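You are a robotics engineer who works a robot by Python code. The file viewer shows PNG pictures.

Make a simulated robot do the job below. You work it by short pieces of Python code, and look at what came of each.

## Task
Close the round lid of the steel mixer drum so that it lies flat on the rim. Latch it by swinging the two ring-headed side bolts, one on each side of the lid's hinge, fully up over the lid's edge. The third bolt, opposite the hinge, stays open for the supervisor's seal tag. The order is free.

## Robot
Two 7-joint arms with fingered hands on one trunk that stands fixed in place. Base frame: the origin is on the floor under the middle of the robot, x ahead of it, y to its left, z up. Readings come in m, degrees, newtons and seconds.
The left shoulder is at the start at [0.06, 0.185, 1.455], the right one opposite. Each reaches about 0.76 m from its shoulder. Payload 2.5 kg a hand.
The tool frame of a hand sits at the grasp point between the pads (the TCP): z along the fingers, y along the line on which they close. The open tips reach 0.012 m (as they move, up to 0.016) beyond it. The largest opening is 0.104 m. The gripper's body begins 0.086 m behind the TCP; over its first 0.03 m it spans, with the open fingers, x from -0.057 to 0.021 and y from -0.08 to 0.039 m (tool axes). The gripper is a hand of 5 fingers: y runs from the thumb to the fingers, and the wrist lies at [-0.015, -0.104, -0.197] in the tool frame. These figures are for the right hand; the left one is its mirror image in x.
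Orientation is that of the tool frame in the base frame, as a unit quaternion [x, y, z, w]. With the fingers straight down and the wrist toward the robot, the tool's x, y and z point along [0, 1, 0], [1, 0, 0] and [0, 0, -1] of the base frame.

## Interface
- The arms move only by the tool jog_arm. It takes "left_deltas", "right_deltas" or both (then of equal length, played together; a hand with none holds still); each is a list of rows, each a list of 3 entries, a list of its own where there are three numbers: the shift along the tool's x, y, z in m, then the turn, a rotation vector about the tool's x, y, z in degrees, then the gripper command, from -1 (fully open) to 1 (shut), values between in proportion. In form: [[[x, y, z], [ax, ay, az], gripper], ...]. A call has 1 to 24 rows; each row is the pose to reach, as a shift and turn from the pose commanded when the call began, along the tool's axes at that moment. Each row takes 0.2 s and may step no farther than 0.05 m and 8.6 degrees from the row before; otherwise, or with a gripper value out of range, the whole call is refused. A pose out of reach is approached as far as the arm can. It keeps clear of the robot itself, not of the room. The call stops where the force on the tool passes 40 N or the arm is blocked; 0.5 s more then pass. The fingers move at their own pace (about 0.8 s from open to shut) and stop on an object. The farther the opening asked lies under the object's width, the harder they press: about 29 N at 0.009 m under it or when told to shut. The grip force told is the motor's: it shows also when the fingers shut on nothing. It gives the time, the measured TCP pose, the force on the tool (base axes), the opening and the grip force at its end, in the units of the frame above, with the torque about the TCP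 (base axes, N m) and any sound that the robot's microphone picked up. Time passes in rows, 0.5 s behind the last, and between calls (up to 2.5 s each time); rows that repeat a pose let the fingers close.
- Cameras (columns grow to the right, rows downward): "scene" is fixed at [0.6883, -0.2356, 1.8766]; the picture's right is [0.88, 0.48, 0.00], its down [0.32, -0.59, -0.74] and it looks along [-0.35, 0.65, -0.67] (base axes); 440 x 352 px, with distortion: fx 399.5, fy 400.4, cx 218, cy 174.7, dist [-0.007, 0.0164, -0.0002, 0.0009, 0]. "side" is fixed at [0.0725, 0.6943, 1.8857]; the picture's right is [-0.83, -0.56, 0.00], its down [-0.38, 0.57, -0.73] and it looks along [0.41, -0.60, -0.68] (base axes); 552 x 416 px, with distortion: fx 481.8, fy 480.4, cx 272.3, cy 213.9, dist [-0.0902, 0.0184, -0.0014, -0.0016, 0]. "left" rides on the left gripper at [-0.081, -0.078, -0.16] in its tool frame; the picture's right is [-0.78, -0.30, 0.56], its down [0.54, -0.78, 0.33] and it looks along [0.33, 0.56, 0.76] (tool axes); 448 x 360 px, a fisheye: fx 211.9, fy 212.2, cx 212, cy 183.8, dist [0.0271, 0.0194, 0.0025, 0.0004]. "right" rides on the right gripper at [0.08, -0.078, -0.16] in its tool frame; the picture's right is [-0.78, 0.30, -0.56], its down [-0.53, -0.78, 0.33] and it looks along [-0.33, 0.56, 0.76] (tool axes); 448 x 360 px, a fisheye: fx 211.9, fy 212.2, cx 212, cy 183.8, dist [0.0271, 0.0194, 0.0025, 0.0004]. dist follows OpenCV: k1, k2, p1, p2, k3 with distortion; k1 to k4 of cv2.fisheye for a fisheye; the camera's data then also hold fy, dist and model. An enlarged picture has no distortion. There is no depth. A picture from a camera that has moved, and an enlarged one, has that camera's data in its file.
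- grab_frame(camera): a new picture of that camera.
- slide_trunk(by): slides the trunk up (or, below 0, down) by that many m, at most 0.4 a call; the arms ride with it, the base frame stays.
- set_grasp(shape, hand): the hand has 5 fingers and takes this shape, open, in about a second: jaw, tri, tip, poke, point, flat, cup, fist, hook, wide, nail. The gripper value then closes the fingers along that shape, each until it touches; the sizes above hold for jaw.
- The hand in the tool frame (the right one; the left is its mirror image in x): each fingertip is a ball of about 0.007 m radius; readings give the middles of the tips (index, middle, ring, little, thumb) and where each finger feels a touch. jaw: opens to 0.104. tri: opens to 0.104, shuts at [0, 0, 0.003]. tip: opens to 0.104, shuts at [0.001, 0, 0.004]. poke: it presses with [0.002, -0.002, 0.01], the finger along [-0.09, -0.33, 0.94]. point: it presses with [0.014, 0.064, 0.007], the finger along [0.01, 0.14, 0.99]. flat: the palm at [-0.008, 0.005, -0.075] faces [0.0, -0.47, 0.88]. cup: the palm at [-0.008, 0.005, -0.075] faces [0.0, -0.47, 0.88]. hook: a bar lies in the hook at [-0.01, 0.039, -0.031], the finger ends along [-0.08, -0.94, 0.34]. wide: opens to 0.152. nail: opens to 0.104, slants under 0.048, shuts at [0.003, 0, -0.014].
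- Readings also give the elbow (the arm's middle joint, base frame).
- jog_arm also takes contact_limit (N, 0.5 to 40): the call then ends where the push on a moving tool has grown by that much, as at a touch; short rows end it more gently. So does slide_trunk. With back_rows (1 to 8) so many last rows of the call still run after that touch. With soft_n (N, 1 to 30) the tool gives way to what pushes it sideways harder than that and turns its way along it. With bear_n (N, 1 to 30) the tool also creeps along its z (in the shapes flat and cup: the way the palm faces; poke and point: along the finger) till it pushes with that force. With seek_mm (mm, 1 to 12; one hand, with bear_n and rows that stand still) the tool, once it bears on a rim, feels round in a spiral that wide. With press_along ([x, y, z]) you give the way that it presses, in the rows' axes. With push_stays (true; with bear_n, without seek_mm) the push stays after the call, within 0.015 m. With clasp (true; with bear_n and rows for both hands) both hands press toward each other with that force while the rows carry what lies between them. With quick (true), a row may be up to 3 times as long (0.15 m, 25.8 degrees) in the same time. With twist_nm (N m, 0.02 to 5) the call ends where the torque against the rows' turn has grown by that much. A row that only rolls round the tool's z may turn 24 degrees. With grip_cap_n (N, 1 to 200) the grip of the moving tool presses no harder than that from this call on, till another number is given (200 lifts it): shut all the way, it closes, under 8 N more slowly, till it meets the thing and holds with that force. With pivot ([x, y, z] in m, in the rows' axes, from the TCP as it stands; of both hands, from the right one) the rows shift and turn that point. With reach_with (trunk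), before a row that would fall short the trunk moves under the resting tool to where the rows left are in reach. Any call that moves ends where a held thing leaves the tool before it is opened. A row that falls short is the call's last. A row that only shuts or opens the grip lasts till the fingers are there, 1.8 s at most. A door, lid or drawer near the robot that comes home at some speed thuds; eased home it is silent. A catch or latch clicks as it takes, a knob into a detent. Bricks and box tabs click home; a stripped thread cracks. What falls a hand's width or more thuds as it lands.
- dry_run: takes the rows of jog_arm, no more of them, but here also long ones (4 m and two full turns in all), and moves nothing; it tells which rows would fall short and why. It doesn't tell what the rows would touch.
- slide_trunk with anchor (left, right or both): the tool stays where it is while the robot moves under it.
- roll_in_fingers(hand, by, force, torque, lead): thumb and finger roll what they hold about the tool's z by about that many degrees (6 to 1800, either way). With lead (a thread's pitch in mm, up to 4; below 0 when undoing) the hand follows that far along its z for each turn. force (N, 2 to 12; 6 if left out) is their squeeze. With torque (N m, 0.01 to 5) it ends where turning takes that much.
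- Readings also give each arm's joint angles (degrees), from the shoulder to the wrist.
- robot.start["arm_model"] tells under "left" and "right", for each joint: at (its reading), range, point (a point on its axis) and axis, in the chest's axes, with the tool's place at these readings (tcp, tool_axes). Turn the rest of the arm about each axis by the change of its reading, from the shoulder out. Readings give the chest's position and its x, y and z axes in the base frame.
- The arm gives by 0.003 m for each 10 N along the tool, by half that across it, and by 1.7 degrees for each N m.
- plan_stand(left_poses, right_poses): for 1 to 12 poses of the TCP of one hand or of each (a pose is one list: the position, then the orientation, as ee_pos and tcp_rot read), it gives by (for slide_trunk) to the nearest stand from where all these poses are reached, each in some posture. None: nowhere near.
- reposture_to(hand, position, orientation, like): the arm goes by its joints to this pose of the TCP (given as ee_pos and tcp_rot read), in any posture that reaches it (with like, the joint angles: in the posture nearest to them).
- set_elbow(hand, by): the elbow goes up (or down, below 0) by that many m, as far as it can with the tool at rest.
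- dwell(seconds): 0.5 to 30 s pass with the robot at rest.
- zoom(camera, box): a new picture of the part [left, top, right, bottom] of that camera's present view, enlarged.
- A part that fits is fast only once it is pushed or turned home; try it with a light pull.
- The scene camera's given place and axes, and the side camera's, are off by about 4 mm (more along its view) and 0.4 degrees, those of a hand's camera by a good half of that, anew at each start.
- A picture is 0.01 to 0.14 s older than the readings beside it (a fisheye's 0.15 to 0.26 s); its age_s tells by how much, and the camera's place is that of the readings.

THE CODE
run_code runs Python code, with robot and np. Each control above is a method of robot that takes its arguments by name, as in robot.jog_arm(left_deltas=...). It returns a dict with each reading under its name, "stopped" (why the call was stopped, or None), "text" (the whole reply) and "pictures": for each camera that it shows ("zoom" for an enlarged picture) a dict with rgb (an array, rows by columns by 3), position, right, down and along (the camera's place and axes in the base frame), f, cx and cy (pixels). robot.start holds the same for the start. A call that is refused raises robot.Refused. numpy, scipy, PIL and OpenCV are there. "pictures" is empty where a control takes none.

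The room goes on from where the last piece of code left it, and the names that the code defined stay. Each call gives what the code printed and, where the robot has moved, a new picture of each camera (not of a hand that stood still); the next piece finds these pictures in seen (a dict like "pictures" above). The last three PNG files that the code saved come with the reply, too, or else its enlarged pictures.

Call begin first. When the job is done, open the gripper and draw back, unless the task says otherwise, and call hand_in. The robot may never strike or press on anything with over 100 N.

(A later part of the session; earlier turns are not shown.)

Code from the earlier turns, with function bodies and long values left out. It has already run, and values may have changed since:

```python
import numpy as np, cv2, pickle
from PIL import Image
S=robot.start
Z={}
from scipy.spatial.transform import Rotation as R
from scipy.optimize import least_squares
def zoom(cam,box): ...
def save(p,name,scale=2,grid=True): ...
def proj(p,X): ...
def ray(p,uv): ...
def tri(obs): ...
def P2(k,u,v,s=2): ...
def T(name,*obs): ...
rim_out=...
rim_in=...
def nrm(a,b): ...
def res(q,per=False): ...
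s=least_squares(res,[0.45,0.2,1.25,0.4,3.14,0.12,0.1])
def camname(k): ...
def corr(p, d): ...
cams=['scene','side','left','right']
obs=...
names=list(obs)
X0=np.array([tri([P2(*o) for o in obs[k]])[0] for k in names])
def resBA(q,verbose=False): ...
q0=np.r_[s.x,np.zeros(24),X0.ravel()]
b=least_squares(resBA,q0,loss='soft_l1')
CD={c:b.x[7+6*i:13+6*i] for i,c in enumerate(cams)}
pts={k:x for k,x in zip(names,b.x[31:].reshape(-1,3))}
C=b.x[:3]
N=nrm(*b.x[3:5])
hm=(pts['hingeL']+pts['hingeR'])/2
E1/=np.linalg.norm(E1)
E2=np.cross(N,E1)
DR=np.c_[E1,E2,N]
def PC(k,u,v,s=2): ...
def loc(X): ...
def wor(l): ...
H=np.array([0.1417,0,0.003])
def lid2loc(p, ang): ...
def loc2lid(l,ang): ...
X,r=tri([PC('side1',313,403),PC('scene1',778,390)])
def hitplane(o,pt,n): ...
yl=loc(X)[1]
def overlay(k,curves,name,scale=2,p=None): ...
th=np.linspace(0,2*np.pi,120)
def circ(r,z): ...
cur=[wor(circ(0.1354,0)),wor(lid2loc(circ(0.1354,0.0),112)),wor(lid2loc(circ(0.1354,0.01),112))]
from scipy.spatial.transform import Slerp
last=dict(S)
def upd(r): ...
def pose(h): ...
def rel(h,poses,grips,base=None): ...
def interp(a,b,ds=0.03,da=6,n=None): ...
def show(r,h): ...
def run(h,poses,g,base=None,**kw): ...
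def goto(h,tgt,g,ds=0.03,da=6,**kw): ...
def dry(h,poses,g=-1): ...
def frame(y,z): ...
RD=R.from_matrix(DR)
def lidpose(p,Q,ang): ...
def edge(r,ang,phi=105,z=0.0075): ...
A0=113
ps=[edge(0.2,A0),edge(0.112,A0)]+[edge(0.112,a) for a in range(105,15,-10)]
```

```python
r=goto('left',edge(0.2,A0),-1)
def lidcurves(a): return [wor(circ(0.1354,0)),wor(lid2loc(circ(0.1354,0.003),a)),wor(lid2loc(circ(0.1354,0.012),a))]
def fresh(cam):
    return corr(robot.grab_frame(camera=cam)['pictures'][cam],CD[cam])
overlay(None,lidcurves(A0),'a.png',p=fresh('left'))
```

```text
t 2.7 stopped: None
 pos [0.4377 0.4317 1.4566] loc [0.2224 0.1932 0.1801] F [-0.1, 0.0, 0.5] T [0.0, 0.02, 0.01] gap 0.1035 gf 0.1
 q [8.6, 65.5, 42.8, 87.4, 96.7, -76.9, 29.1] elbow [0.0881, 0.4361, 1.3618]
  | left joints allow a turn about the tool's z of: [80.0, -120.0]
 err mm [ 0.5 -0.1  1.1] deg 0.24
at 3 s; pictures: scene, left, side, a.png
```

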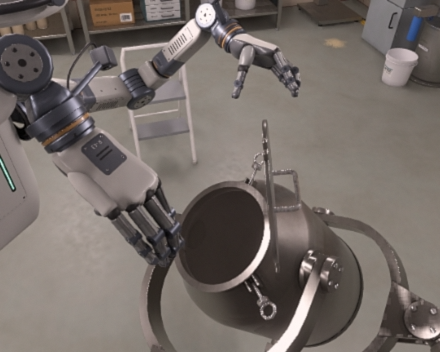

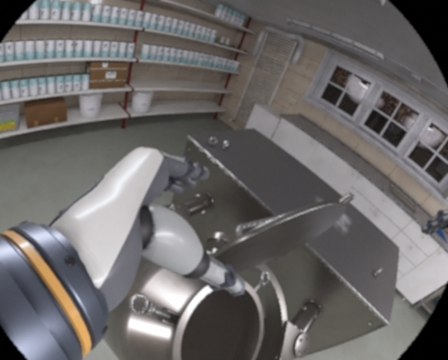

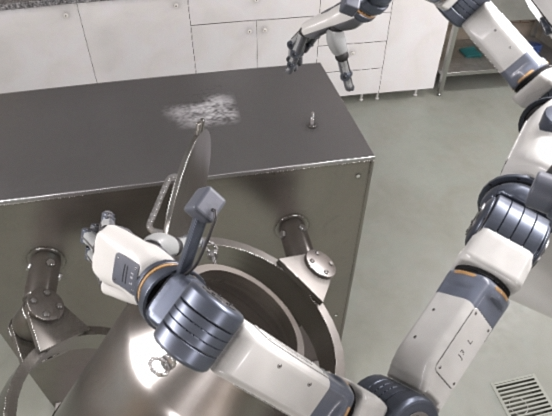

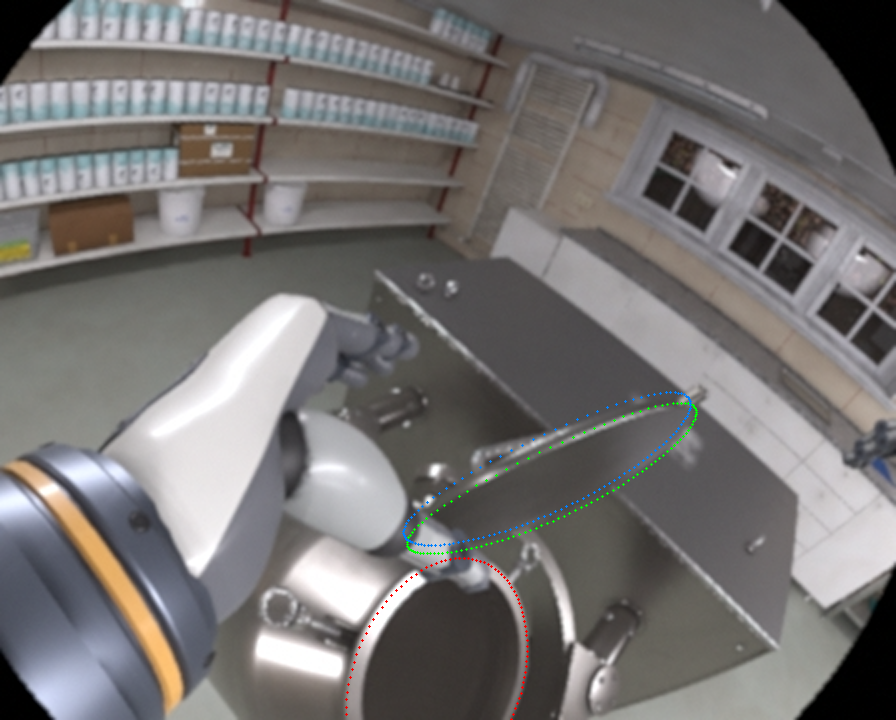

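```python
r=goto('left',edge(0.112,A0,z=0.007),-0.6,ds=0.015,contact_limit=6)
if not r['stopped']:
    r=run('left',[edge(0.112,A0,z=0.007)]*8,[-0.2,0.1,0.4,0.6,0.8,1,1,1],grip_cap_n=15)
    print(r['left_fingertips'])
```

```text
t 6.6 stopped: None
 pos [0.473  0.3679 1.4062] loc [0.2094 0.1084 0.1579] F [-0.1, 0.5, 0.4] T [0.01, -0.01, 0.01] gap 0.0832 gf 0.1
 q [7.0, 58.4, 32.8, 99.6, 88.4, -65.6, 36.1] elbow [0.093, 0.4239, 1.3264]
  | left joints allow a turn about the tool's z of: [100.0, -140.0]
 err mm [-2.  -0.2 -1.9] deg 0.07
t 10.4 stopped: None
 pos [0.4749 0.3663 1.4082] loc [0.2116 0.1068 0.1596] F [-3.6, -1.8, -0.1] T [0.04, -0.06, -0.05] gap 0.0085 gf 15.1
 q [7.5, 58.9, 32.1, 99.3, 88.8, -65.8, 36.5] elbow [0.0956, 0.4226, 1.329]
  | left_mean force: [-1.17, -0.78, 0.02]
  | left_touch: [[-0.0051, 0.0021, 0.0035], [0.0111, 0.0034, 0.0022], [0.028, 0.0033, 0.0006], [0.0427, 0.0029, -0.0125], [0.0001, -0.0061, 0.0023]]
  | right_mean force: [0.0, -0.01, 0.07]
  | left joints allow a turn about the tool's z of: [100.0, -40.0]
[[-0.0055, 0.0076, 0.003], [0.0111, 0.0085, 0.0018], [0.0288, 0.0072, 0.0006], [0.0432, 0.0089, -0.012], [0.0, -0.0114, 0.0024]]
at 10 s; pictures: scene, left, side
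```

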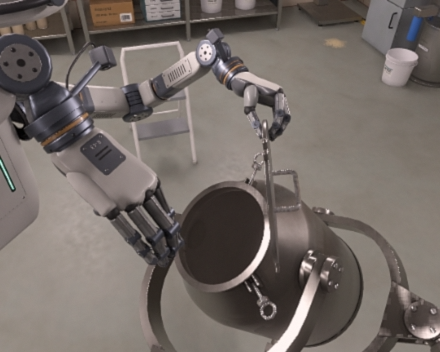

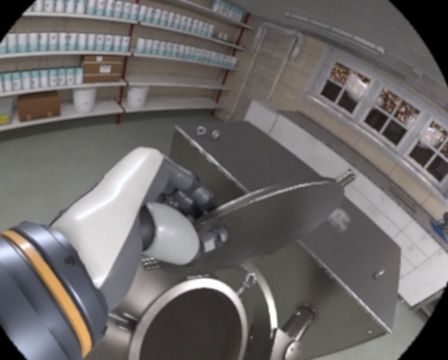

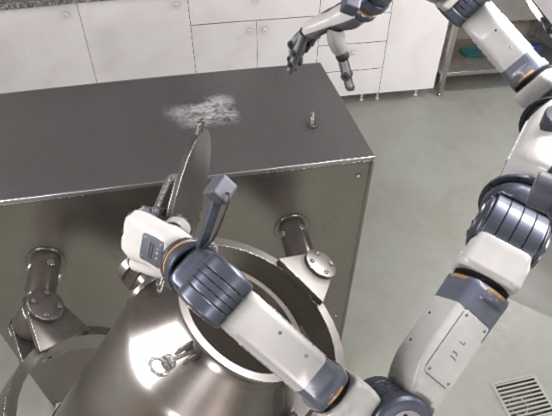

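```python
def arc(ps,pt,ax,degs):
    out=[]
    for d in degs:
        Q=R.from_rotvec(np.radians(d)*ax);out.append((pt+Q.apply(ps[0]-pt),Q*ps[1]))
    return out
HW=wor(H)
ang=A0
def lidmove(h,d,step=2.5,g=1,hold=3,**kw):
    n=int(np.ceil(abs(d)/step))
    r=run(h,arc(pose(h),HW,E2,list(np.linspace(0,d,n+1)[1:])+[d]*hold),g,**kw)
    F=np.array(r.get(h+'_mean force',r[h+'_wrist_force']));Tq=np.array(r[h+'_wrist_torque'])
    print('F tool',pose(h)[1].inv().apply(F),'hinge torque',(np.cross(pose(h)[0]-HW,F)+Tq)@E2)
    return r
r=lidmove('left',-20,contact_limit=20)
```

```text
t 13.7 stopped: None
 pos [0.4239 0.3452 1.3908] loc [0.1555 0.1067 0.1738] F [-1.0, -2.9, 0.6] T [0.06, -0.05, -0.03] gap 0.0071 gf 15.6
 q [-3.1, 40.7, 48.5, 111.6, 93.1, -66.5, 12.0] elbow [0.0606, 0.3761, 1.2606]
  | left_mean force: [-0.75, -2.49, 0.48]
  | left_touch: [[-0.006, 0.0036, 0.0035], [0.0099, 0.0028, 0.0031], [0.0268, 0.0028, 0.0016], [0.0438, 0.0022, -0.0104], [-0.0014, -0.0046, 0.002]]
  | right_mean force: [0.4, -0.26, 0.25]
  | left joints allow a turn about the tool's z of: [110.0, -190.0]
F tool [-2.1485 -1.0819  1.0984] hinge torque -0.27367713982576564
at 14 s; pictures: scene, left, side
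```

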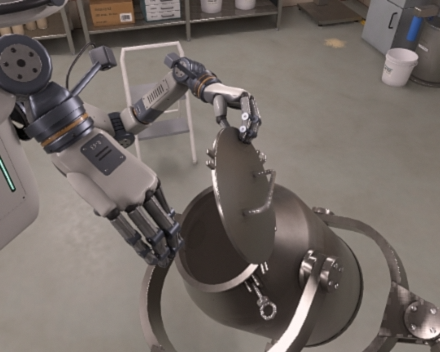

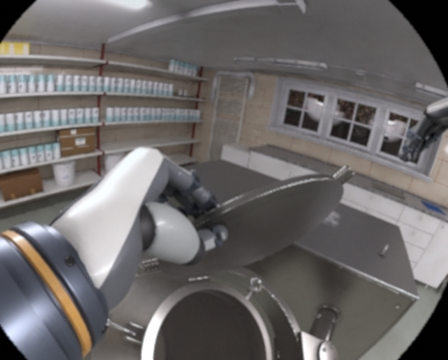

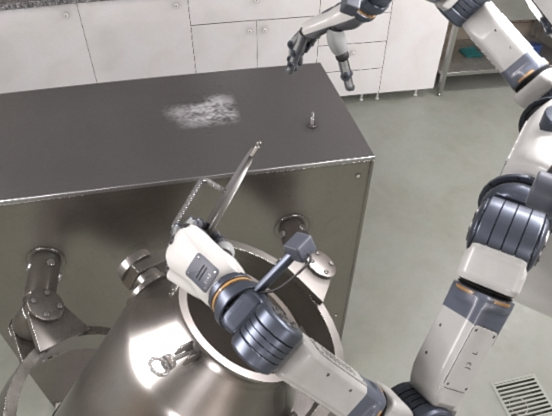

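```python
r=lidmove('left',-19,contact_limit=20)
r=lidmove('left',-19,contact_limit=20)
overlay(None,lidcurves(55),'a.png',p=fresh('scene'))
```

```text
t 16.7 stopped: None
 pos [0.377  0.333  1.3579] loc [0.0971 0.1074 0.17  ] F [-6.3, -2.7, 0.0] T [0.03, -0.04, 0.0] gap 0.0057 gf 14.8
 q [-6.6, 25.3, 56.5, 113.3, 105.0, -72.7, -18.8] elbow [0.0452, 0.317, 1.2206]
  | left_mean force: [-5.59, -2.74, 0.1]
  | left_touch: [[-0.0055, 0.0011, 0.0029], [0.0116, 0.0019, 0.0034], [0.0263, 0.0017, 0.001], [0.0418, 0.0007, -0.011], [0.0004, -0.006, 0.0027]]
  | right_mean force: [0.07, -0.24, 0.22]
  | left joints allow a turn about the tool's z of: [160.0, -210.0]
F tool [-4.4625 -4.0979 -1.4349] hinge torque -0.768360475780484
t 20.1 stopped: None
 pos [0.3409 0.3307 1.3092] loc [0.0419 0.1068 0.1448] F [-8.2, -3.0, 0.3] T [-0.01, 0.05, 0.01] gap 0.0068 gf 14.7
 q [-6.2, 16.5, 61.0, 103.9, 116.1, -86.4, -49.3] elbow [0.0416, 0.2797, 1.2009]
  | left_mean force: [-8.53, -3.18, 0.1]
  | left_touch: [[-0.0052, 0.0018, 0.0018], [0.0103, 0.0017, 0.002], [0.027, 0.0007, 0.0014], -, [-0.0002, -0.0073, 0.0032]]
  | right_mean force: [0.16, 0.11, -0.17]
  | left joints allow a turn about the tool's z of: [140.0, -220.0]
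F tool [-7.6084 -3.784  -3.2676] hinge torque -0.5863637344172058
at 20 s; pictures: scene, left, side, a.png
```

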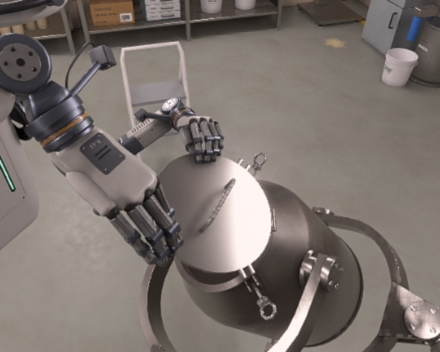

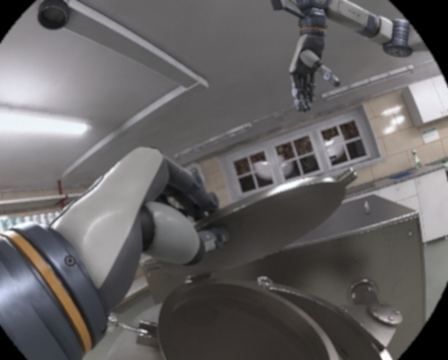

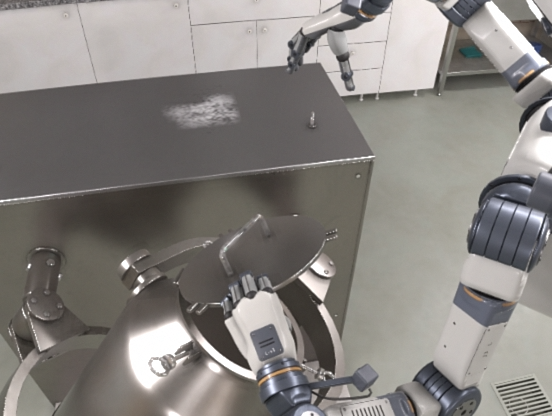

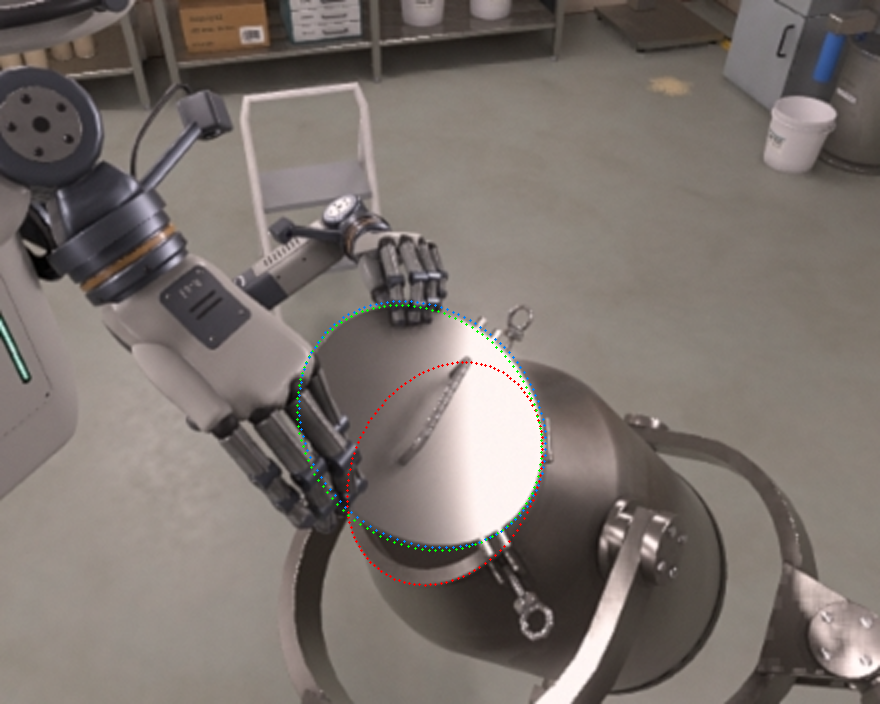

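```python
H=np.array([0.140,0,0.003]);HW=wor(H)
dry('left',arc(pose('left'),HW,E2,[-5,-10,-15,-20,-25]),1)
bar=np.array([np.cos(np.radians(61.5)),np.sin(np.radians(61.5)),0])
def hgrasp(ang,back=0.0,tilt=0,lean=0,along=0.01,h=0.0545):
    Q=frame([bar[1],-bar[0],0],[0,0,-1])*R.from_rotvec([np.radians(tilt),0,0])*R.from_rotvec([0,np.radians(lean),0])
    p=np.array([0,0,h])+bar*along+Q.apply([0,0,-back])
    return lidpose(p,Q,ang)
for t in [0,15]:
    print('tilt',t)
    ps=[hgrasp(35,0.1,t),hgrasp(35,0,t),hgrasp(20,0,t),hgrasp(10,0,t),hgrasp(0,0,t),hgrasp(0,0.08,t)]
    for p,Q in ps: print(p,p+Q.apply([-0.015,-0.104,-0.197]))
    dry('right',ps)
```

```text
every row is in reach
left fingertips at the last pose, as now bent (base frame): [[0.321, 0.338, 1.246], [0.333, 0.349, 1.249], [0.344, 0.361, 1.252], [0.347, 0.38, 1.257], [0.324, 0.347, 1.23]]
tilt 0
[0.4246 0.2383 1.3654] [0.3575 0.1722 1.5678]
[0.4066 0.2632 1.2703] [0.3395 0.1971 1.4727]
[0.3923 0.2682 1.2356] [0.2777 0.1872 1.4093]
[0.3875 0.2743 1.2117] [0.2447 0.1875 1.3598]
[0.3865 0.2825 1.1878] [0.2195 0.1935 1.3063]
[0.3581 0.244  1.252 ] [0.1911 0.155  1.3704]
right hand would fall short: row 5 (row 5: joint 2, 5 at its end (1 is at the shoulder); short by 0.013 m and 5.0 degrees; another posture of the arm reaches the last pose; with reach_with the robot looks for a place from which the rows are in reach)
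right fingertips at the last pose, as now bent (base frame): [[0.415, 0.241, 1.27], [0.416, 0.226, 1.26], [0.415, 0.21, 1.255], [0.406, 0.188, 1.262], [0.305, 0.256, 1.232]]
tilt 15
[0.4495 0.2397 1.3575] [0.4396 0.1698 1.5693]
[0.4066 0.2632 1.2703] [0.3967 0.1933 1.4821]
[0.3923 0.2682 1.2356] [0.3311 0.1772 1.4301]
[0.3875 0.2743 1.2117] [0.2939 0.1729 1.3872]
[0.3865 0.2825 1.1878] [0.2633 0.174  1.3392]
[0.3785 0.2416 1.2561] [0.2553 0.1331 1.4075]
right hand would fall short: row 1, 2 (row 1: the arm would meet the robot's body; short by 0.027 m and 3.0 degrees; another posture of the arm reaches the last pose; with reach_with the robot looks for a place from which the rows are in reach)
right fingertips at the last pose, as now bent (base frame): [[0.438, 0.246, 1.261], [0.439, 0.232, 1.251], [0.438, 0.215, 1.246], [0.435, 0.193, 1.254], [0.321, 0.246, 1.249]]
at 20 s; pictures: scene, side
```

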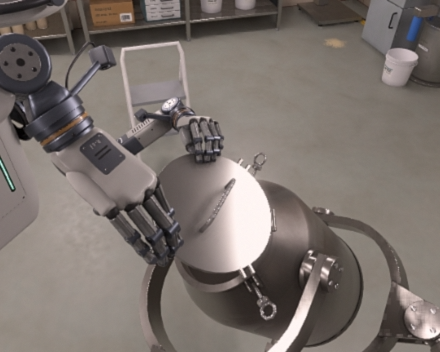

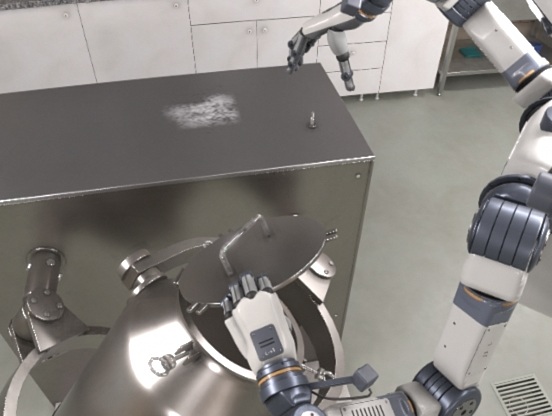

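```python
for t,l in [(0,15),(8,15),(5,25),(15,25),(10,35)]:
    print('tilt',t,'lean',l)
    ps=[hgrasp(35,0.08,t,l),hgrasp(35,0,t,l),hgrasp(20,0,t,l),hgrasp(10,0,t,l),hgrasp(-1,0,t,l),hgrasp(0,0.06,t,l)]
    print([ (p+Q.apply([-0.015,-0.104,-0.197])).round(3).tolist() for p,Q in ps])
    print(robot.dry_run(right_deltas=rel('right',ps,-1))['text'].split('\n')[0])
```

```text
tilt 0 lean 15
[[0.35, 0.112, 1.518], [0.336, 0.151, 1.45], [0.277, 0.144, 1.381], [0.246, 0.147, 1.328], [0.222, 0.156, 1.266], [0.203, 0.114, 1.31]]
right hand would fall short: row 5, 6 (row 5: joint 2, 5 at its end (1 is at the shoulder); short by 0.014 m and 6.0 degrees; another posture of the arm reaches the last pose; with reach_with the robot looks for a place from which the rows are in reach)
tilt 8 lean 15
[[0.389, 0.109, 1.523], [0.365, 0.148, 1.457], [0.303, 0.138, 1.394], [0.27, 0.138, 1.344], [0.242, 0.145, 1.285], [0.231, 0.102, 1.331]]
right hand would fall short: row 5 (row 5: joint 2, 5 at its end (1 is at the shoulder); short by 0.003 m and 1.0 degrees; another posture of the arm reaches the last pose; with reach_with the robot looks for a place from which the rows are in reach)
tilt 5 lean 25
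[[0.368, 0.072, 1.493], [0.35, 0.122, 1.434], [0.291, 0.116, 1.365], [0.262, 0.12, 1.312], [0.238, 0.13, 1.25], [0.225, 0.08, 1.288]]
right hand would fall short: row 5, 6 (row 5: joint 2, 5 at its end (1 is at the shoulder); short by 0.026 m and 11.0 degrees; another posture of the arm reaches the last pose; with reach_with the robot looks for a place from which the rows are in reach)
tilt 15 lean 25
[[0.415, 0.07, 1.495], [0.384, 0.12, 1.44], [0.323, 0.11, 1.377], [0.291, 0.111, 1.329], [0.264, 0.117, 1.271], [0.261, 0.067, 1.309]]
right hand would fall short: row 5, 6 (row 5: joint 5 at its end (1 is at the shoulder); short by 0.025 m and 10.0 degrees; another posture of the arm reaches the last pose; with reach_with the robot looks for a place from which the rows are in reach)
tilt 10 lean 35
[[0.381, 0.038, 1.461], [0.359, 0.098, 1.413], [0.304, 0.094, 1.343], [0.276, 0.098, 1.291], [0.255, 0.109, 1.23], [0.247, 0.053, 1.259]]
right hand would fall short: row 4, 5, 6 (row 4: joint 5 at its end (1 is at the shoulder); short by 0.023 m and 9.0 degrees; another posture of the arm reaches the last pose; with reach_with the robot looks for a place from which the rows are in reach)
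at 20 s; pictures: scene, side
```

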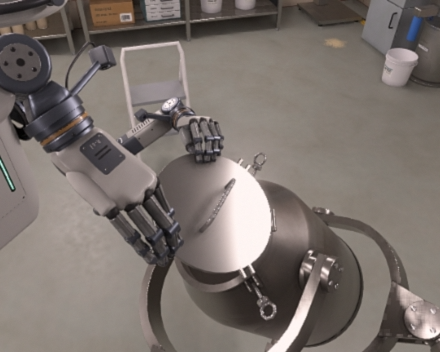

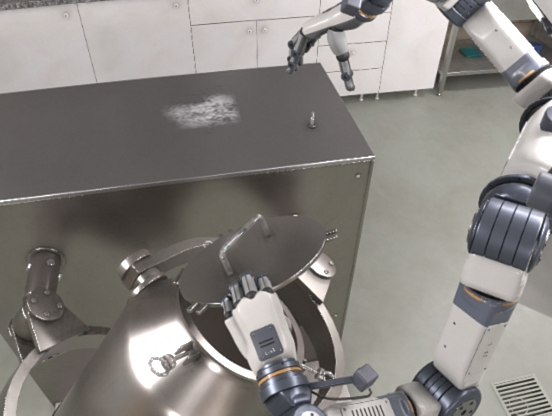

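```python
dry('left',arc(pose('left'),HW,E2,[-5,-10,-15,-20,-27,-32]),1)
for t,l in [(10,5),(12,8),(15,8),(15,0),(18,10)]:
    print('tilt',t,'lean',l)
    ps=[hgrasp(28,0.06,t,l),hgrasp(28,0,t,l),hgrasp(20,0,t,l),hgrasp(10,0,t,l),hgrasp(-2,0,t,l),hgrasp(0,0.06,t,l)]
    print([ (p+Q.apply([-0.015,-0.104,-0.197])).round(3).tolist() for p,Q in ps])
    print(robot.dry_run(right_deltas=rel('right',ps,-1))['text'].split('\n')[0])
```

```text
every row is in reach
left fingertips at the last pose, as now bent (base frame): [[0.319, 0.345, 1.226], [0.332, 0.355, 1.23], [0.342, 0.367, 1.235], [0.345, 0.384, 1.241], [0.324, 0.354, 1.21]]
tilt 10 lean 5
[[0.359, 0.147, 1.503], [0.345, 0.17, 1.449], [0.312, 0.165, 1.416], [0.276, 0.163, 1.37], [0.243, 0.168, 1.308], [0.237, 0.132, 1.366]]
every row is in reach
tilt 12 lean 8
[[0.368, 0.135, 1.498], [0.351, 0.161, 1.446], [0.318, 0.155, 1.413], [0.283, 0.153, 1.367], [0.25, 0.157, 1.305], [0.245, 0.119, 1.362]]
every row is in reach
tilt 15 lean 8
[[0.382, 0.134, 1.499], [0.363, 0.16, 1.448], [0.329, 0.153, 1.416], [0.293, 0.15, 1.372], [0.259, 0.154, 1.311], [0.258, 0.115, 1.368]]
every row is in reach
tilt 15 lean 0
[[0.385, 0.167, 1.514], [0.365, 0.184, 1.46], [0.331, 0.177, 1.43], [0.294, 0.173, 1.387], [0.258, 0.175, 1.329], [0.257, 0.143, 1.39]]
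every row is in reach
tilt 18 lean 10
[[0.395, 0.126, 1.495], [0.373, 0.153, 1.446], [0.34, 0.146, 1.415], [0.303, 0.143, 1.371], [0.268, 0.146, 1.312], [0.271, 0.105, 1.368]]
every row is in reach
at 20 s; pictures: scene, side
```

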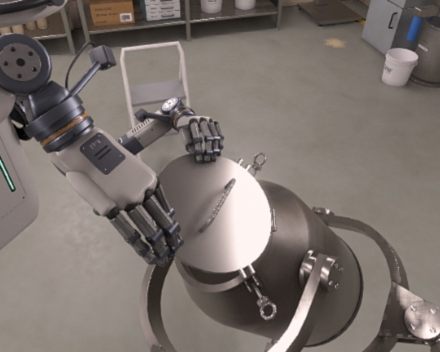

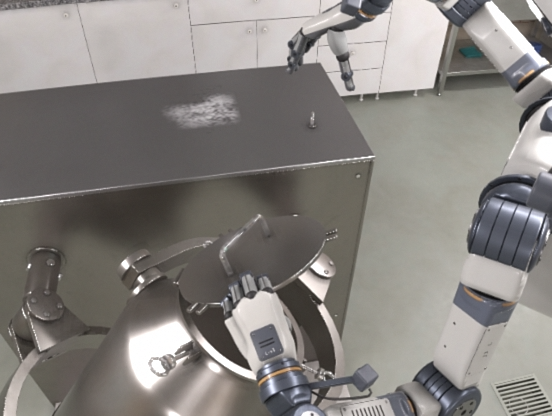

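```python
p,Q=pose('left');p1=p+Q.apply([-0.001,0,0])
r=run('left',arc((p1,Q),HW,E2,list(np.linspace(0,-27,12))+[-27]*3),1,contact_limit=20)
print(pose('left')[1].inv().apply(r['left_mean force']))
def handlepts(a): 
    t=np.linspace(-0.0575,0.0575,30)[:,None]
    return wor(lid2loc(t*bar+[0,0,0.0545],a))
Z['scene3']=zoom('scene',[150,150,310,320]);Z['side3']=zoom('side',[160,210,360,400])
overlay('scene3',lidcurves(28)+[handlepts(28)],'a.png');overlay('side3',lidcurves(28)+[handlepts(28)],'b.png')
```

```text
t 24.5 stopped: None
 pos [0.3181 0.3461 1.2313] loc [-0.013   0.1062  0.083 ] F [-9.6, 1.6, -4.2] T [0.04, 0.05, 0.03] gap 0.0058 gf 14.9
 q [-4.8, 22.7, 55.0, 73.5, 127.7, -107.3, -92.7] elbow [0.0498, 0.3005, 1.2115]
  | left_mean force: [-9.0, 0.14, -3.85]
  | left_touch: [[-0.0066, 0.0013, 0.003], [0.011, 0.0008, 0.0032], [0.0279, 0.0005, 0.0016], [0.0423, 0.0007, -0.0114], [-0.0009, -0.0066, 0.0027]]
  | right_mean force: [-0.01, 0.05, -0.14]
  | left joints allow a turn about the tool's z of: [80.0, -290.0]
[-7.1501 -4.4585 -4.984 ]
at 25 s; pictures: scene, left, side, a.png, b.png
```

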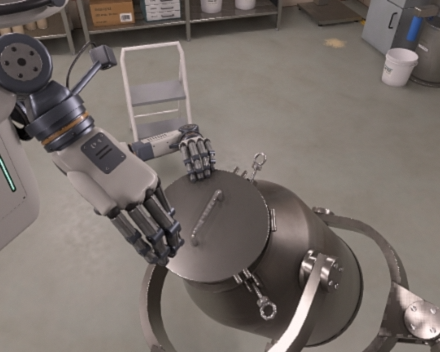

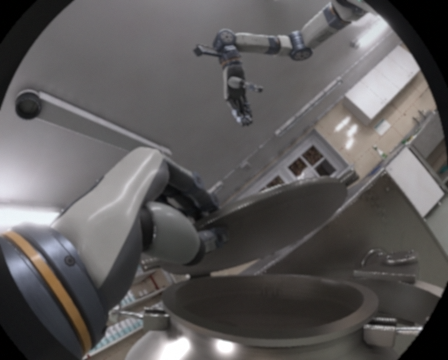

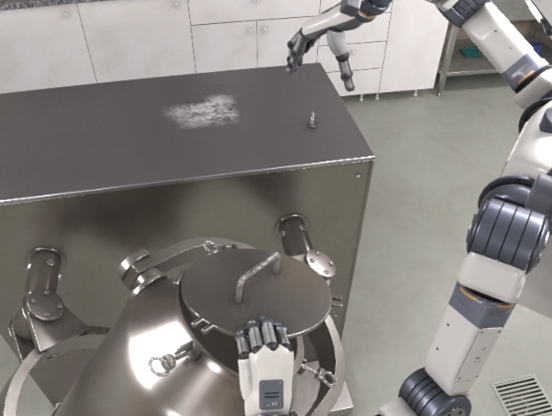

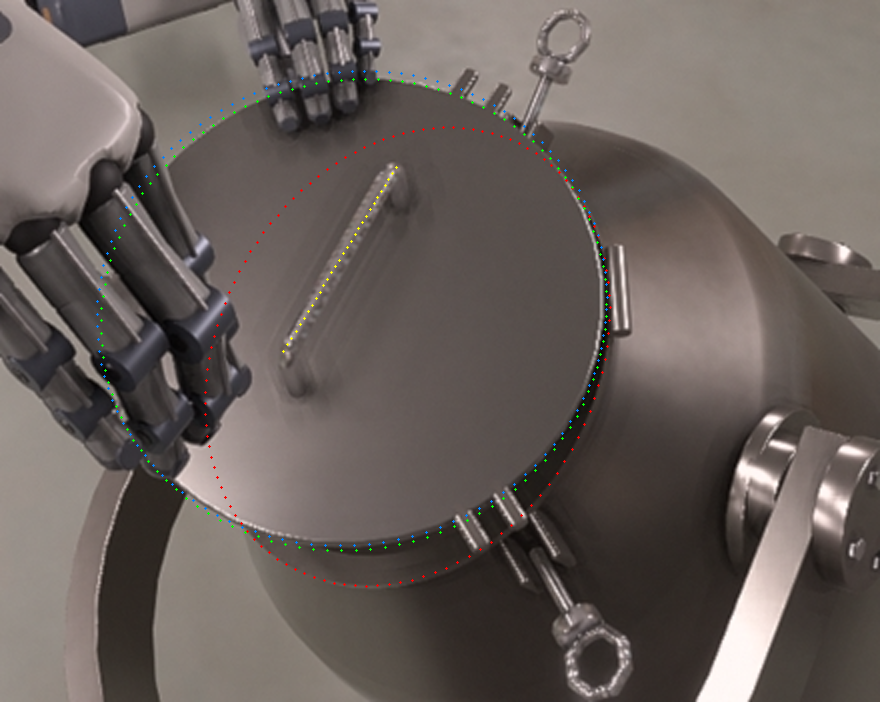

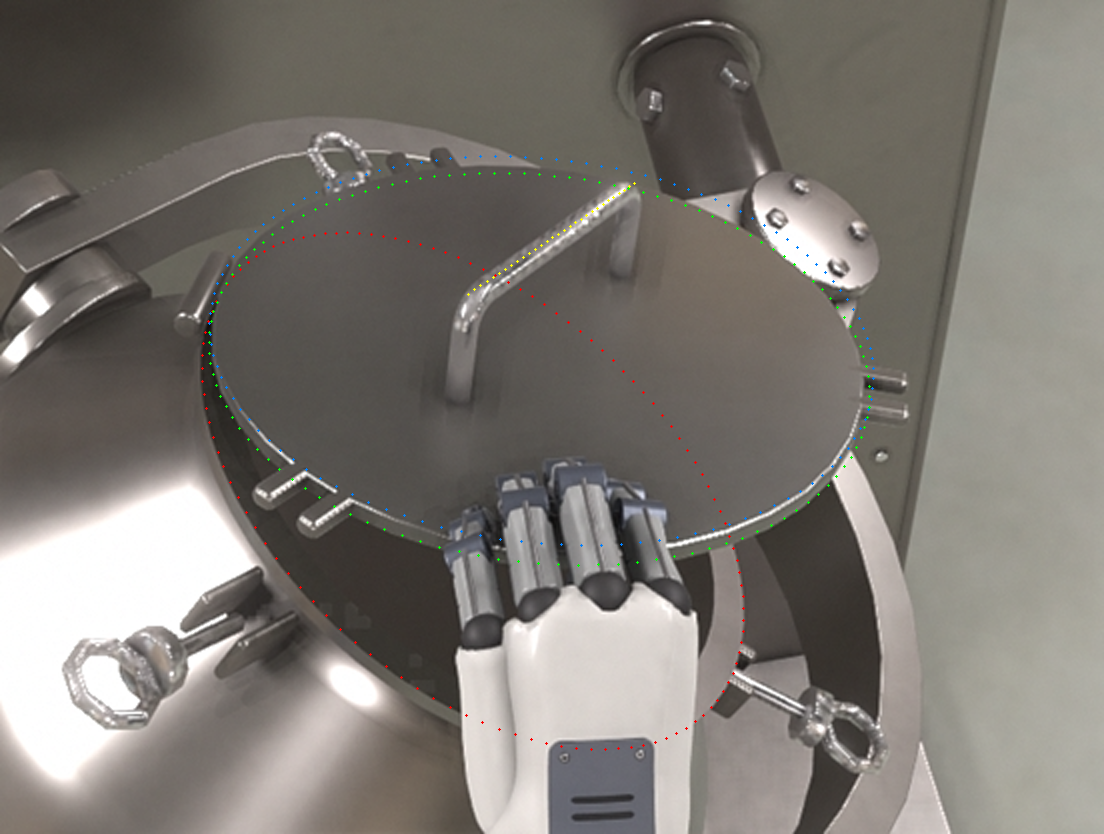

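```python
XL,r1=tri([PC('scene3',394,171),PC('side3',467,307)]);XR,r2=tri([PC('scene3',289,357),PC('side3',628,195)])
print(loc2lid(loc(XL),28),r1,loc2lid(loc(XR),28),r2)
r=goto('right',hgrasp(28,0.06,15,5,h=0.052),-0.3,contact_limit=None) if False else goto('right',hgrasp(28,0.06,15,5,h=0.052),-0.3,ds=0.02)
overlay(None,lidcurves(28)+[handlepts(28)],'a.png',p=fresh('right'))
```

```text
[0.0266 0.0511 0.0489] [[0.5, -0.1], [0.7, 0.1]] [-0.0254 -0.0511  0.0479] [[-0.0, -0.0], [-0.0, 0.0]]
t 28.8 stopped: None
 pos [0.4191 0.2419 1.3046] loc [ 0.0813 -0.0042  0.1561] F [0.2, 0.5, -0.8] T [-0.02, -0.03, 0.03] gap 0.0669 gf 0.1
 q [97.1, -12.8, -88.3, 66.2, -98.4, 69.3, -91.5] elbow [0.3164, -0.1081, 1.4869]
  | left_touch: [[-0.0053, 0.0, 0.002], [0.011, 0.0013, 0.002], [0.0279, 0.0012, 0.001], -, [0.0004, -0.008, 0.0028]]
  | right joints allow a turn about the tool's z of: [20.0, -60.0]
 err mm [ 0.9 -1.   0.6] deg 0.17
at 29 s; pictures: scene, right, side, a.png
```

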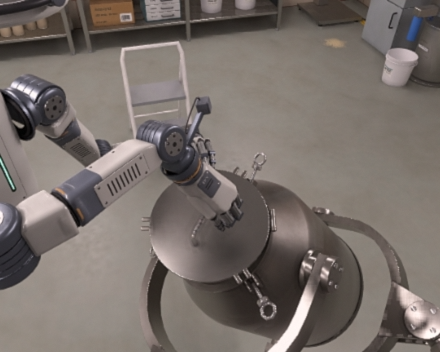

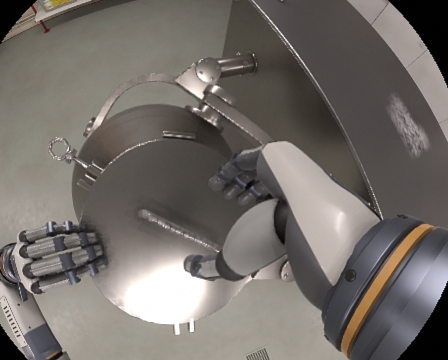

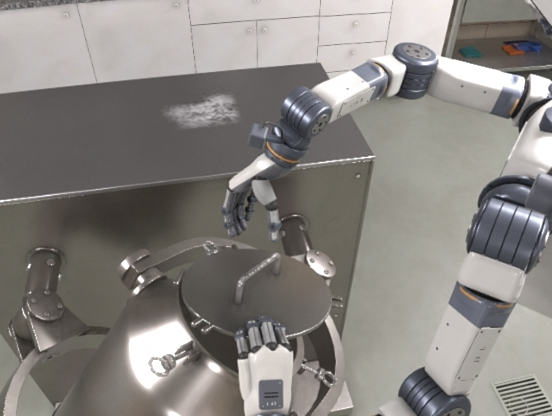

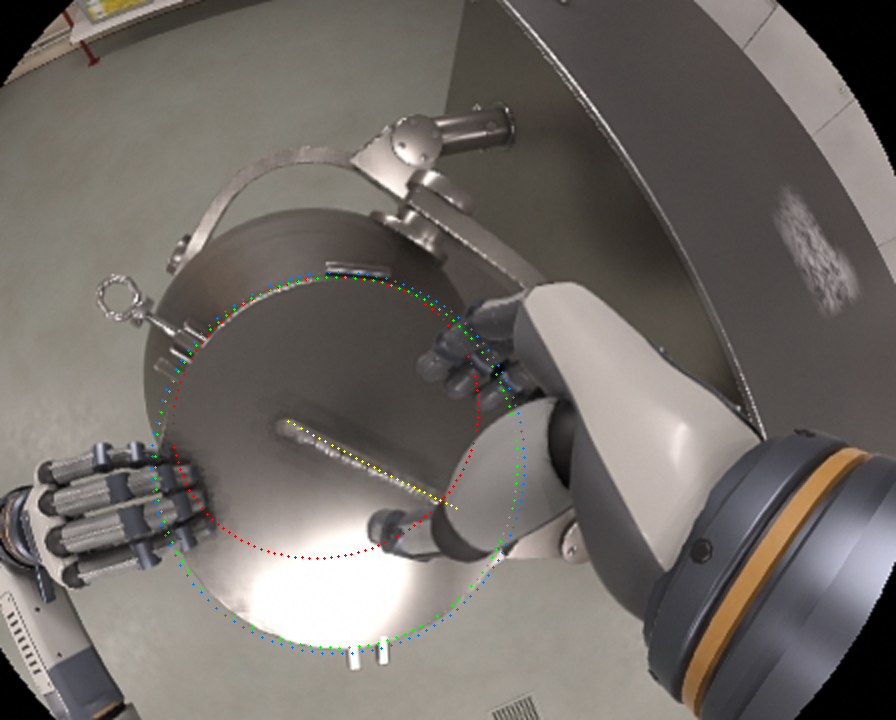

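```python
G=hgrasp(28,0.0,15,5,h=0.0455)
r=goto('right',G,-0.3,ds=0.012,contact_limit=6)
if not r['stopped']:
    r=run('right',[G]*8,[0,0.3,0.5,0.7,1,1,1,1],grip_cap_n=25)
    print(r['right_fingertips'],r['left_wrist_force'])
    save(zoom('right',[130,130,310,310]),'a.png')
```

```text
t 31.9 stopped: None
 pos [0.3997 0.2691 1.2464] loc [0.0423 0.0095 0.1032] F [0.6, -0.3, -1.0] T [-0.03, 0.07, 0.02] gap 0.0669 gf 0.1
 q [91.4, -17.8, -94.0, 64.7, -103.7, 64.1, -86.2] elbow [0.3132, -0.0841, 1.4598]
  | left_touch: [[-0.0057, 0.0001, 0.0013], [0.0116, 0.0005, 0.0018], [0.0276, 0.0013, 0.0009], -, [-0.0001, -0.008, 0.0028]]
  | right joints allow a turn about the tool's z of: [10.0, -60.0]
 err mm [1.4 1.5 0.5] deg 0.1
t 35.4 stopped: None
 pos [0.3942 0.2688 1.2426] loc [0.0358 0.0106 0.1023] F [-5.1, 1.2, 0.2] T [-0.03, -0.06, 0.13] gap 0.0096 gf 24.7
 q [91.1, -17.5, -94.4, 66.0, -104.0, 63.9, -85.6] elbow [0.3098, -0.0848, 1.4568]
  | left_mean force: [-6.99, 0.91, -5.6]
  | left_touch: [[-0.0058, 0.0, 0.0015], [0.0116, 0.0009, 0.0016], [0.0287, 0.0005, 0.0006], -, [-0.0003, -0.008, 0.0029]]
  | right_mean force: [-2.66, 0.38, 0.08]
  | right_touch: [[0.0058, 0.0048, -0.0021], [-0.0098, 0.0038, -0.0024], [-0.0286, 0.0063, -0.0043], [-0.0435, 0.0066, -0.01], [0.0008, -0.0019, -0.0033]]
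  | right joints allow a turn about the tool's z of: [10.0, -60.0]
[[0.0042, 0.0078, 0.0016], [-0.0103, 0.0089, 0.002], [-0.0276, 0.0098, 0.0005], [-0.0432, 0.0115, -0.0119], [-0.0003, -0.0065, 0.0008]] [-7.0, 0.9, -6.1]
at 35 s; pictures: scene, right, side, a.png
```

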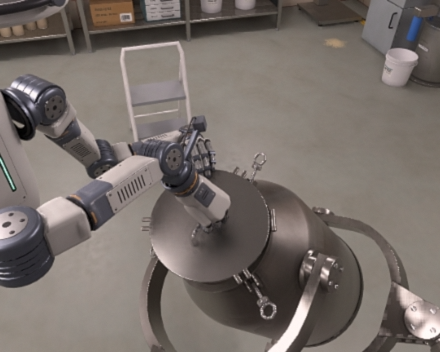

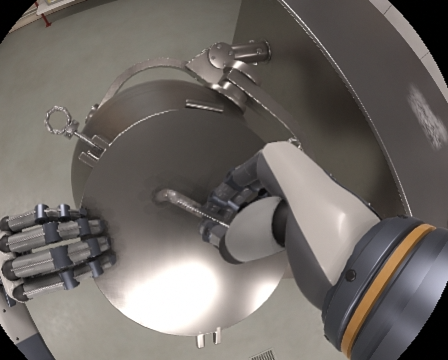

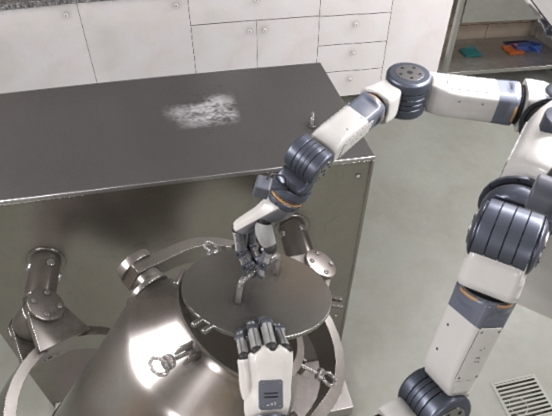

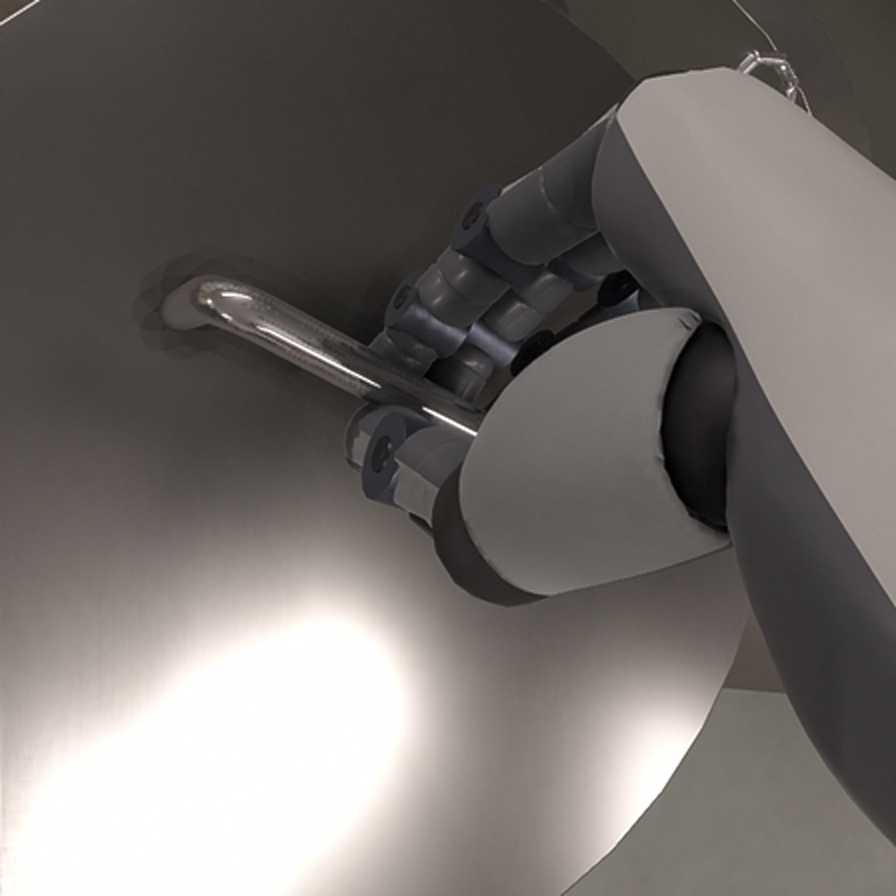

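```python
r=upd(robot.jog_arm(left_deltas=[[[0,0,0],[0,0,0],g] for g in [0.8,0.6,0.4,0.3,0.3,0.3,0.3]]));show(r,'left');show(r,'right')
if r['right_finger_gap']>0.005 and not r['stopped']:
    p,Q=pose('left')
    tgt=(p+Q.apply([0,0.01,-0.09]),Q)
    tgt2=(tgt[0]+np.array([0,0.03,0.08]),Q)
    dry('left',[tgt,tgt2],0.3)
```

```text
t 39.3 stopped: None
 pos [0.3179 0.3443 1.2299] loc [-0.0143  0.1044  0.0828] F [0.5, 0.2, 0.4] T [-0.01, 0.02, -0.02] gap 0.0368 gf 0.1
 q [-5.0, 22.2, 55.1, 73.7, 127.6, -107.2, -93.6] elbow [0.0498, 0.3028, 1.2094]
  | left_mean force: [-0.07, 0.16, -0.32]
  | right_mean force: [-6.06, 3.72, -4.26]
  | right_touch: [[0.0029, 0.0063, -0.0036], [-0.0109, 0.0053, -0.0028], [-0.0279, 0.0065, -0.0037], [-0.0428, 0.0077, -0.0107], [0.0011, -0.0013, -0.0042]]
  | left joints allow a turn about the tool's z of: [80.0, -290.0]
t 39.3 stopped: None
 pos [0.3929 0.2689 1.239 ] loc [0.0329 0.0102 0.0998] F [-5.4, 5.2, -5.1] T [0.02, -0.04, 0.2] gap 0.0065 gf 25.4
 q [90.8, -17.7, -94.7, 66.0, -104.0, 63.7, -85.6] elbow [0.3129, -0.0872, 1.4596]
  | left_mean force: [-0.07, 0.16, -0.32]
  | right_mean force: [-6.06, 3.72, -4.26]
  | right_touch: [[0.0029, 0.0063, -0.0036], [-0.0109, 0.0053, -0.0028], [-0.0279, 0.0065, -0.0037], [-0.0428, 0.0077, -0.0107], [0.0011, -0.0013, -0.0042]]
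  | left joints allow a turn about the tool's z of: [80.0, -290.0]
every row is in reach
left fingertips at the last pose, as now bent (base frame): [[0.263, 0.421, 1.372], [0.275, 0.433, 1.375], [0.286, 0.445, 1.379], [0.287, 0.463, 1.387], [0.263, 0.442, 1.325]]
at 39 s; pictures: scene, right, left, side
```

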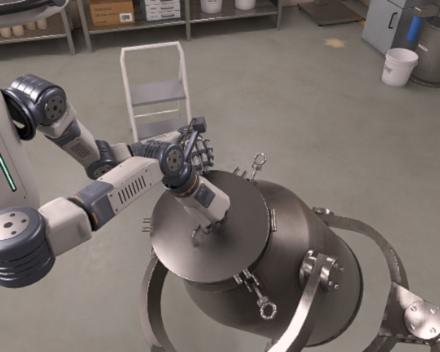

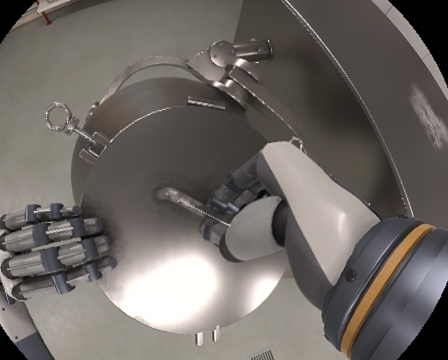

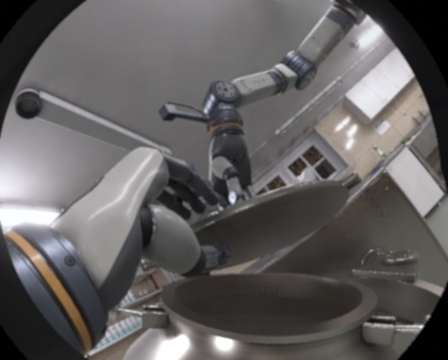

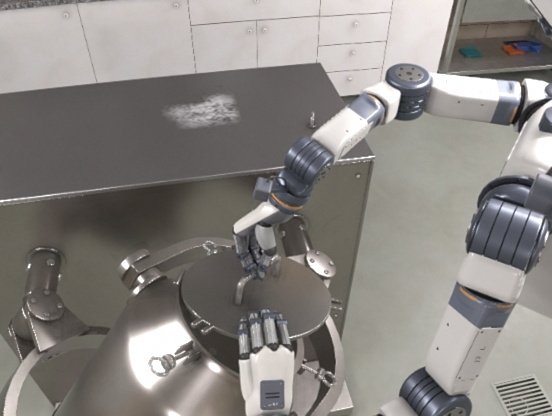

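```python
r=goto('left',(p+Q.apply([0,0.005,-0.095]),Q),0.3,ds=0.02,contact_limit=8)
if not r['stopped']:
    dry('right',arc(pose('right'),HW,E2,[-5,-10,-15,-20,-25,-29]),1)
    r=lidmove('right',-19,step=1.5,contact_limit=15)
    Z['l2']=zoom('left',[130,200,420,360]);save(Z['l2'],'a.png')
```

```text
t 43.6 stopped: None
 pos [0.2575 0.4106 1.2688] loc [-0.0272  0.199   0.1035] F [1.0, -0.2, -0.8] T [0.02, 0.01, 0.01] gap 0.0368 gf 0.0
 q [-11.8, 33.3, 62.7, 65.8, 138.0, -113.9, -89.0] elbow [0.0264, 0.3475, 1.2434]
  | right_touch: [[0.0048, 0.0062, -0.003], [-0.0106, 0.0052, -0.0029], [-0.0268, 0.0064, -0.0048], [-0.0433, 0.0082, -0.0117], [0.001, -0.0016, -0.004]]
  | left joints allow a turn about the tool's z of: [20.0, -280.0]
 err mm [2.9 2.7 7.4] deg 0.16
every row is in reach
right fingertips at the last pose, as now bent (base frame): [[0.4, 0.296, 1.178], [0.401, 0.282, 1.169], [0.402, 0.269, 1.161], [0.405, 0.248, 1.162], [0.389, 0.291, 1.175]]
t 47.0 stopped: None
 pos [0.3859 0.282  1.1933] loc [0.007  0.0104 0.0593] F [-8.1, 1.5, -4.1] T [0.0, -0.07, 0.1] gap 0.0047 gf 25.3
 q [74.7, -15.1, -96.5, 81.1, -146.5, 66.2, -60.8] elbow [0.3061, -0.0972, 1.3835]
  | left_mean force: [0.47, 0.22, -0.15]
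  | right_mean force: [-8.3, 2.2, -4.0]
  | right_touch: [[0.0043, 0.0042, -0.0039], [-0.0097, 0.0023, -0.0035], [-0.0269, 0.0047, -0.0053], [-0.0433, 0.0069, -0.0128], [0.0011, -0.0043, -0.0047]]
  | right joints allow a turn about the tool's z of: [20.0, -120.0]
F tool [-0.3273 -8.0834  4.9277] hinge torque -0.6724590007164672
at 47 s; pictures: scene, right, left, side, a.png
```

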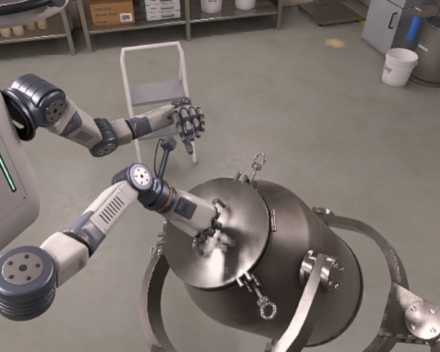

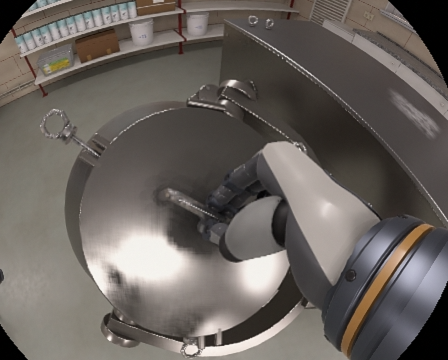

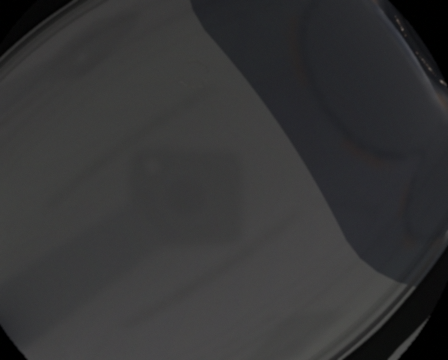

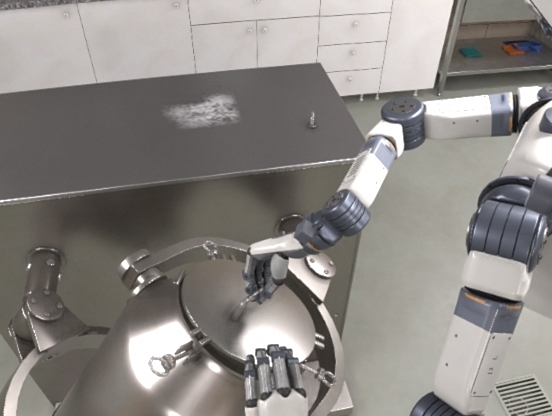

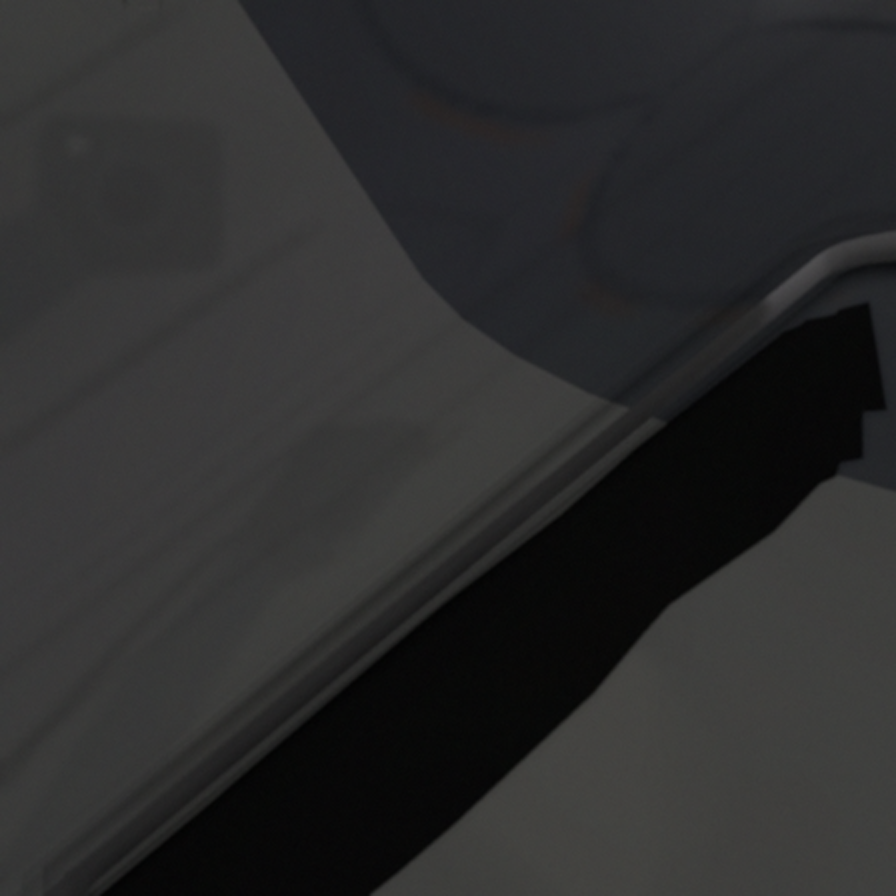

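```python
r=lidmove('right',-5,step=0.5,contact_limit=8)
print(r['right_fingertips'])
```

```text
t 49.8 stopped: None
 pos [0.3868 0.2853 1.1843] loc [0.0039 0.01   0.0502] F [-8.4, 2.6, -3.3] T [-0.03, -0.1, 0.04] gap 0.0044 gf 25.5
 q [69.7, -15.5, -97.3, 81.5, -157.1, 67.5, -57.0] elbow [0.2952, -0.0939, 1.3612]
  | left_mean force: [-0.05, -0.11, -0.41]
  | right_mean force: [-8.44, 1.76, -3.49]
  | right_touch: [[0.0051, 0.0027, -0.0044], [-0.0114, 0.0028, -0.0059], [-0.0264, 0.0037, -0.007], [-0.0428, 0.0062, -0.012], [0.0016, -0.0042, -0.0066]]
  | right joints allow a turn about the tool's z of: [20.0, -20.0]
F tool [-0.4527 -8.5544  3.6234] hinge torque -0.5378418812880416
[[0.0051, 0.0037, 0.0022], [-0.0113, 0.0055, 0.0012], [-0.028, 0.005, 0.0007], [-0.0427, 0.011, -0.0111], [0.0006, -0.0063, 0.0007]]
at 50 s; pictures: scene, right, side
```

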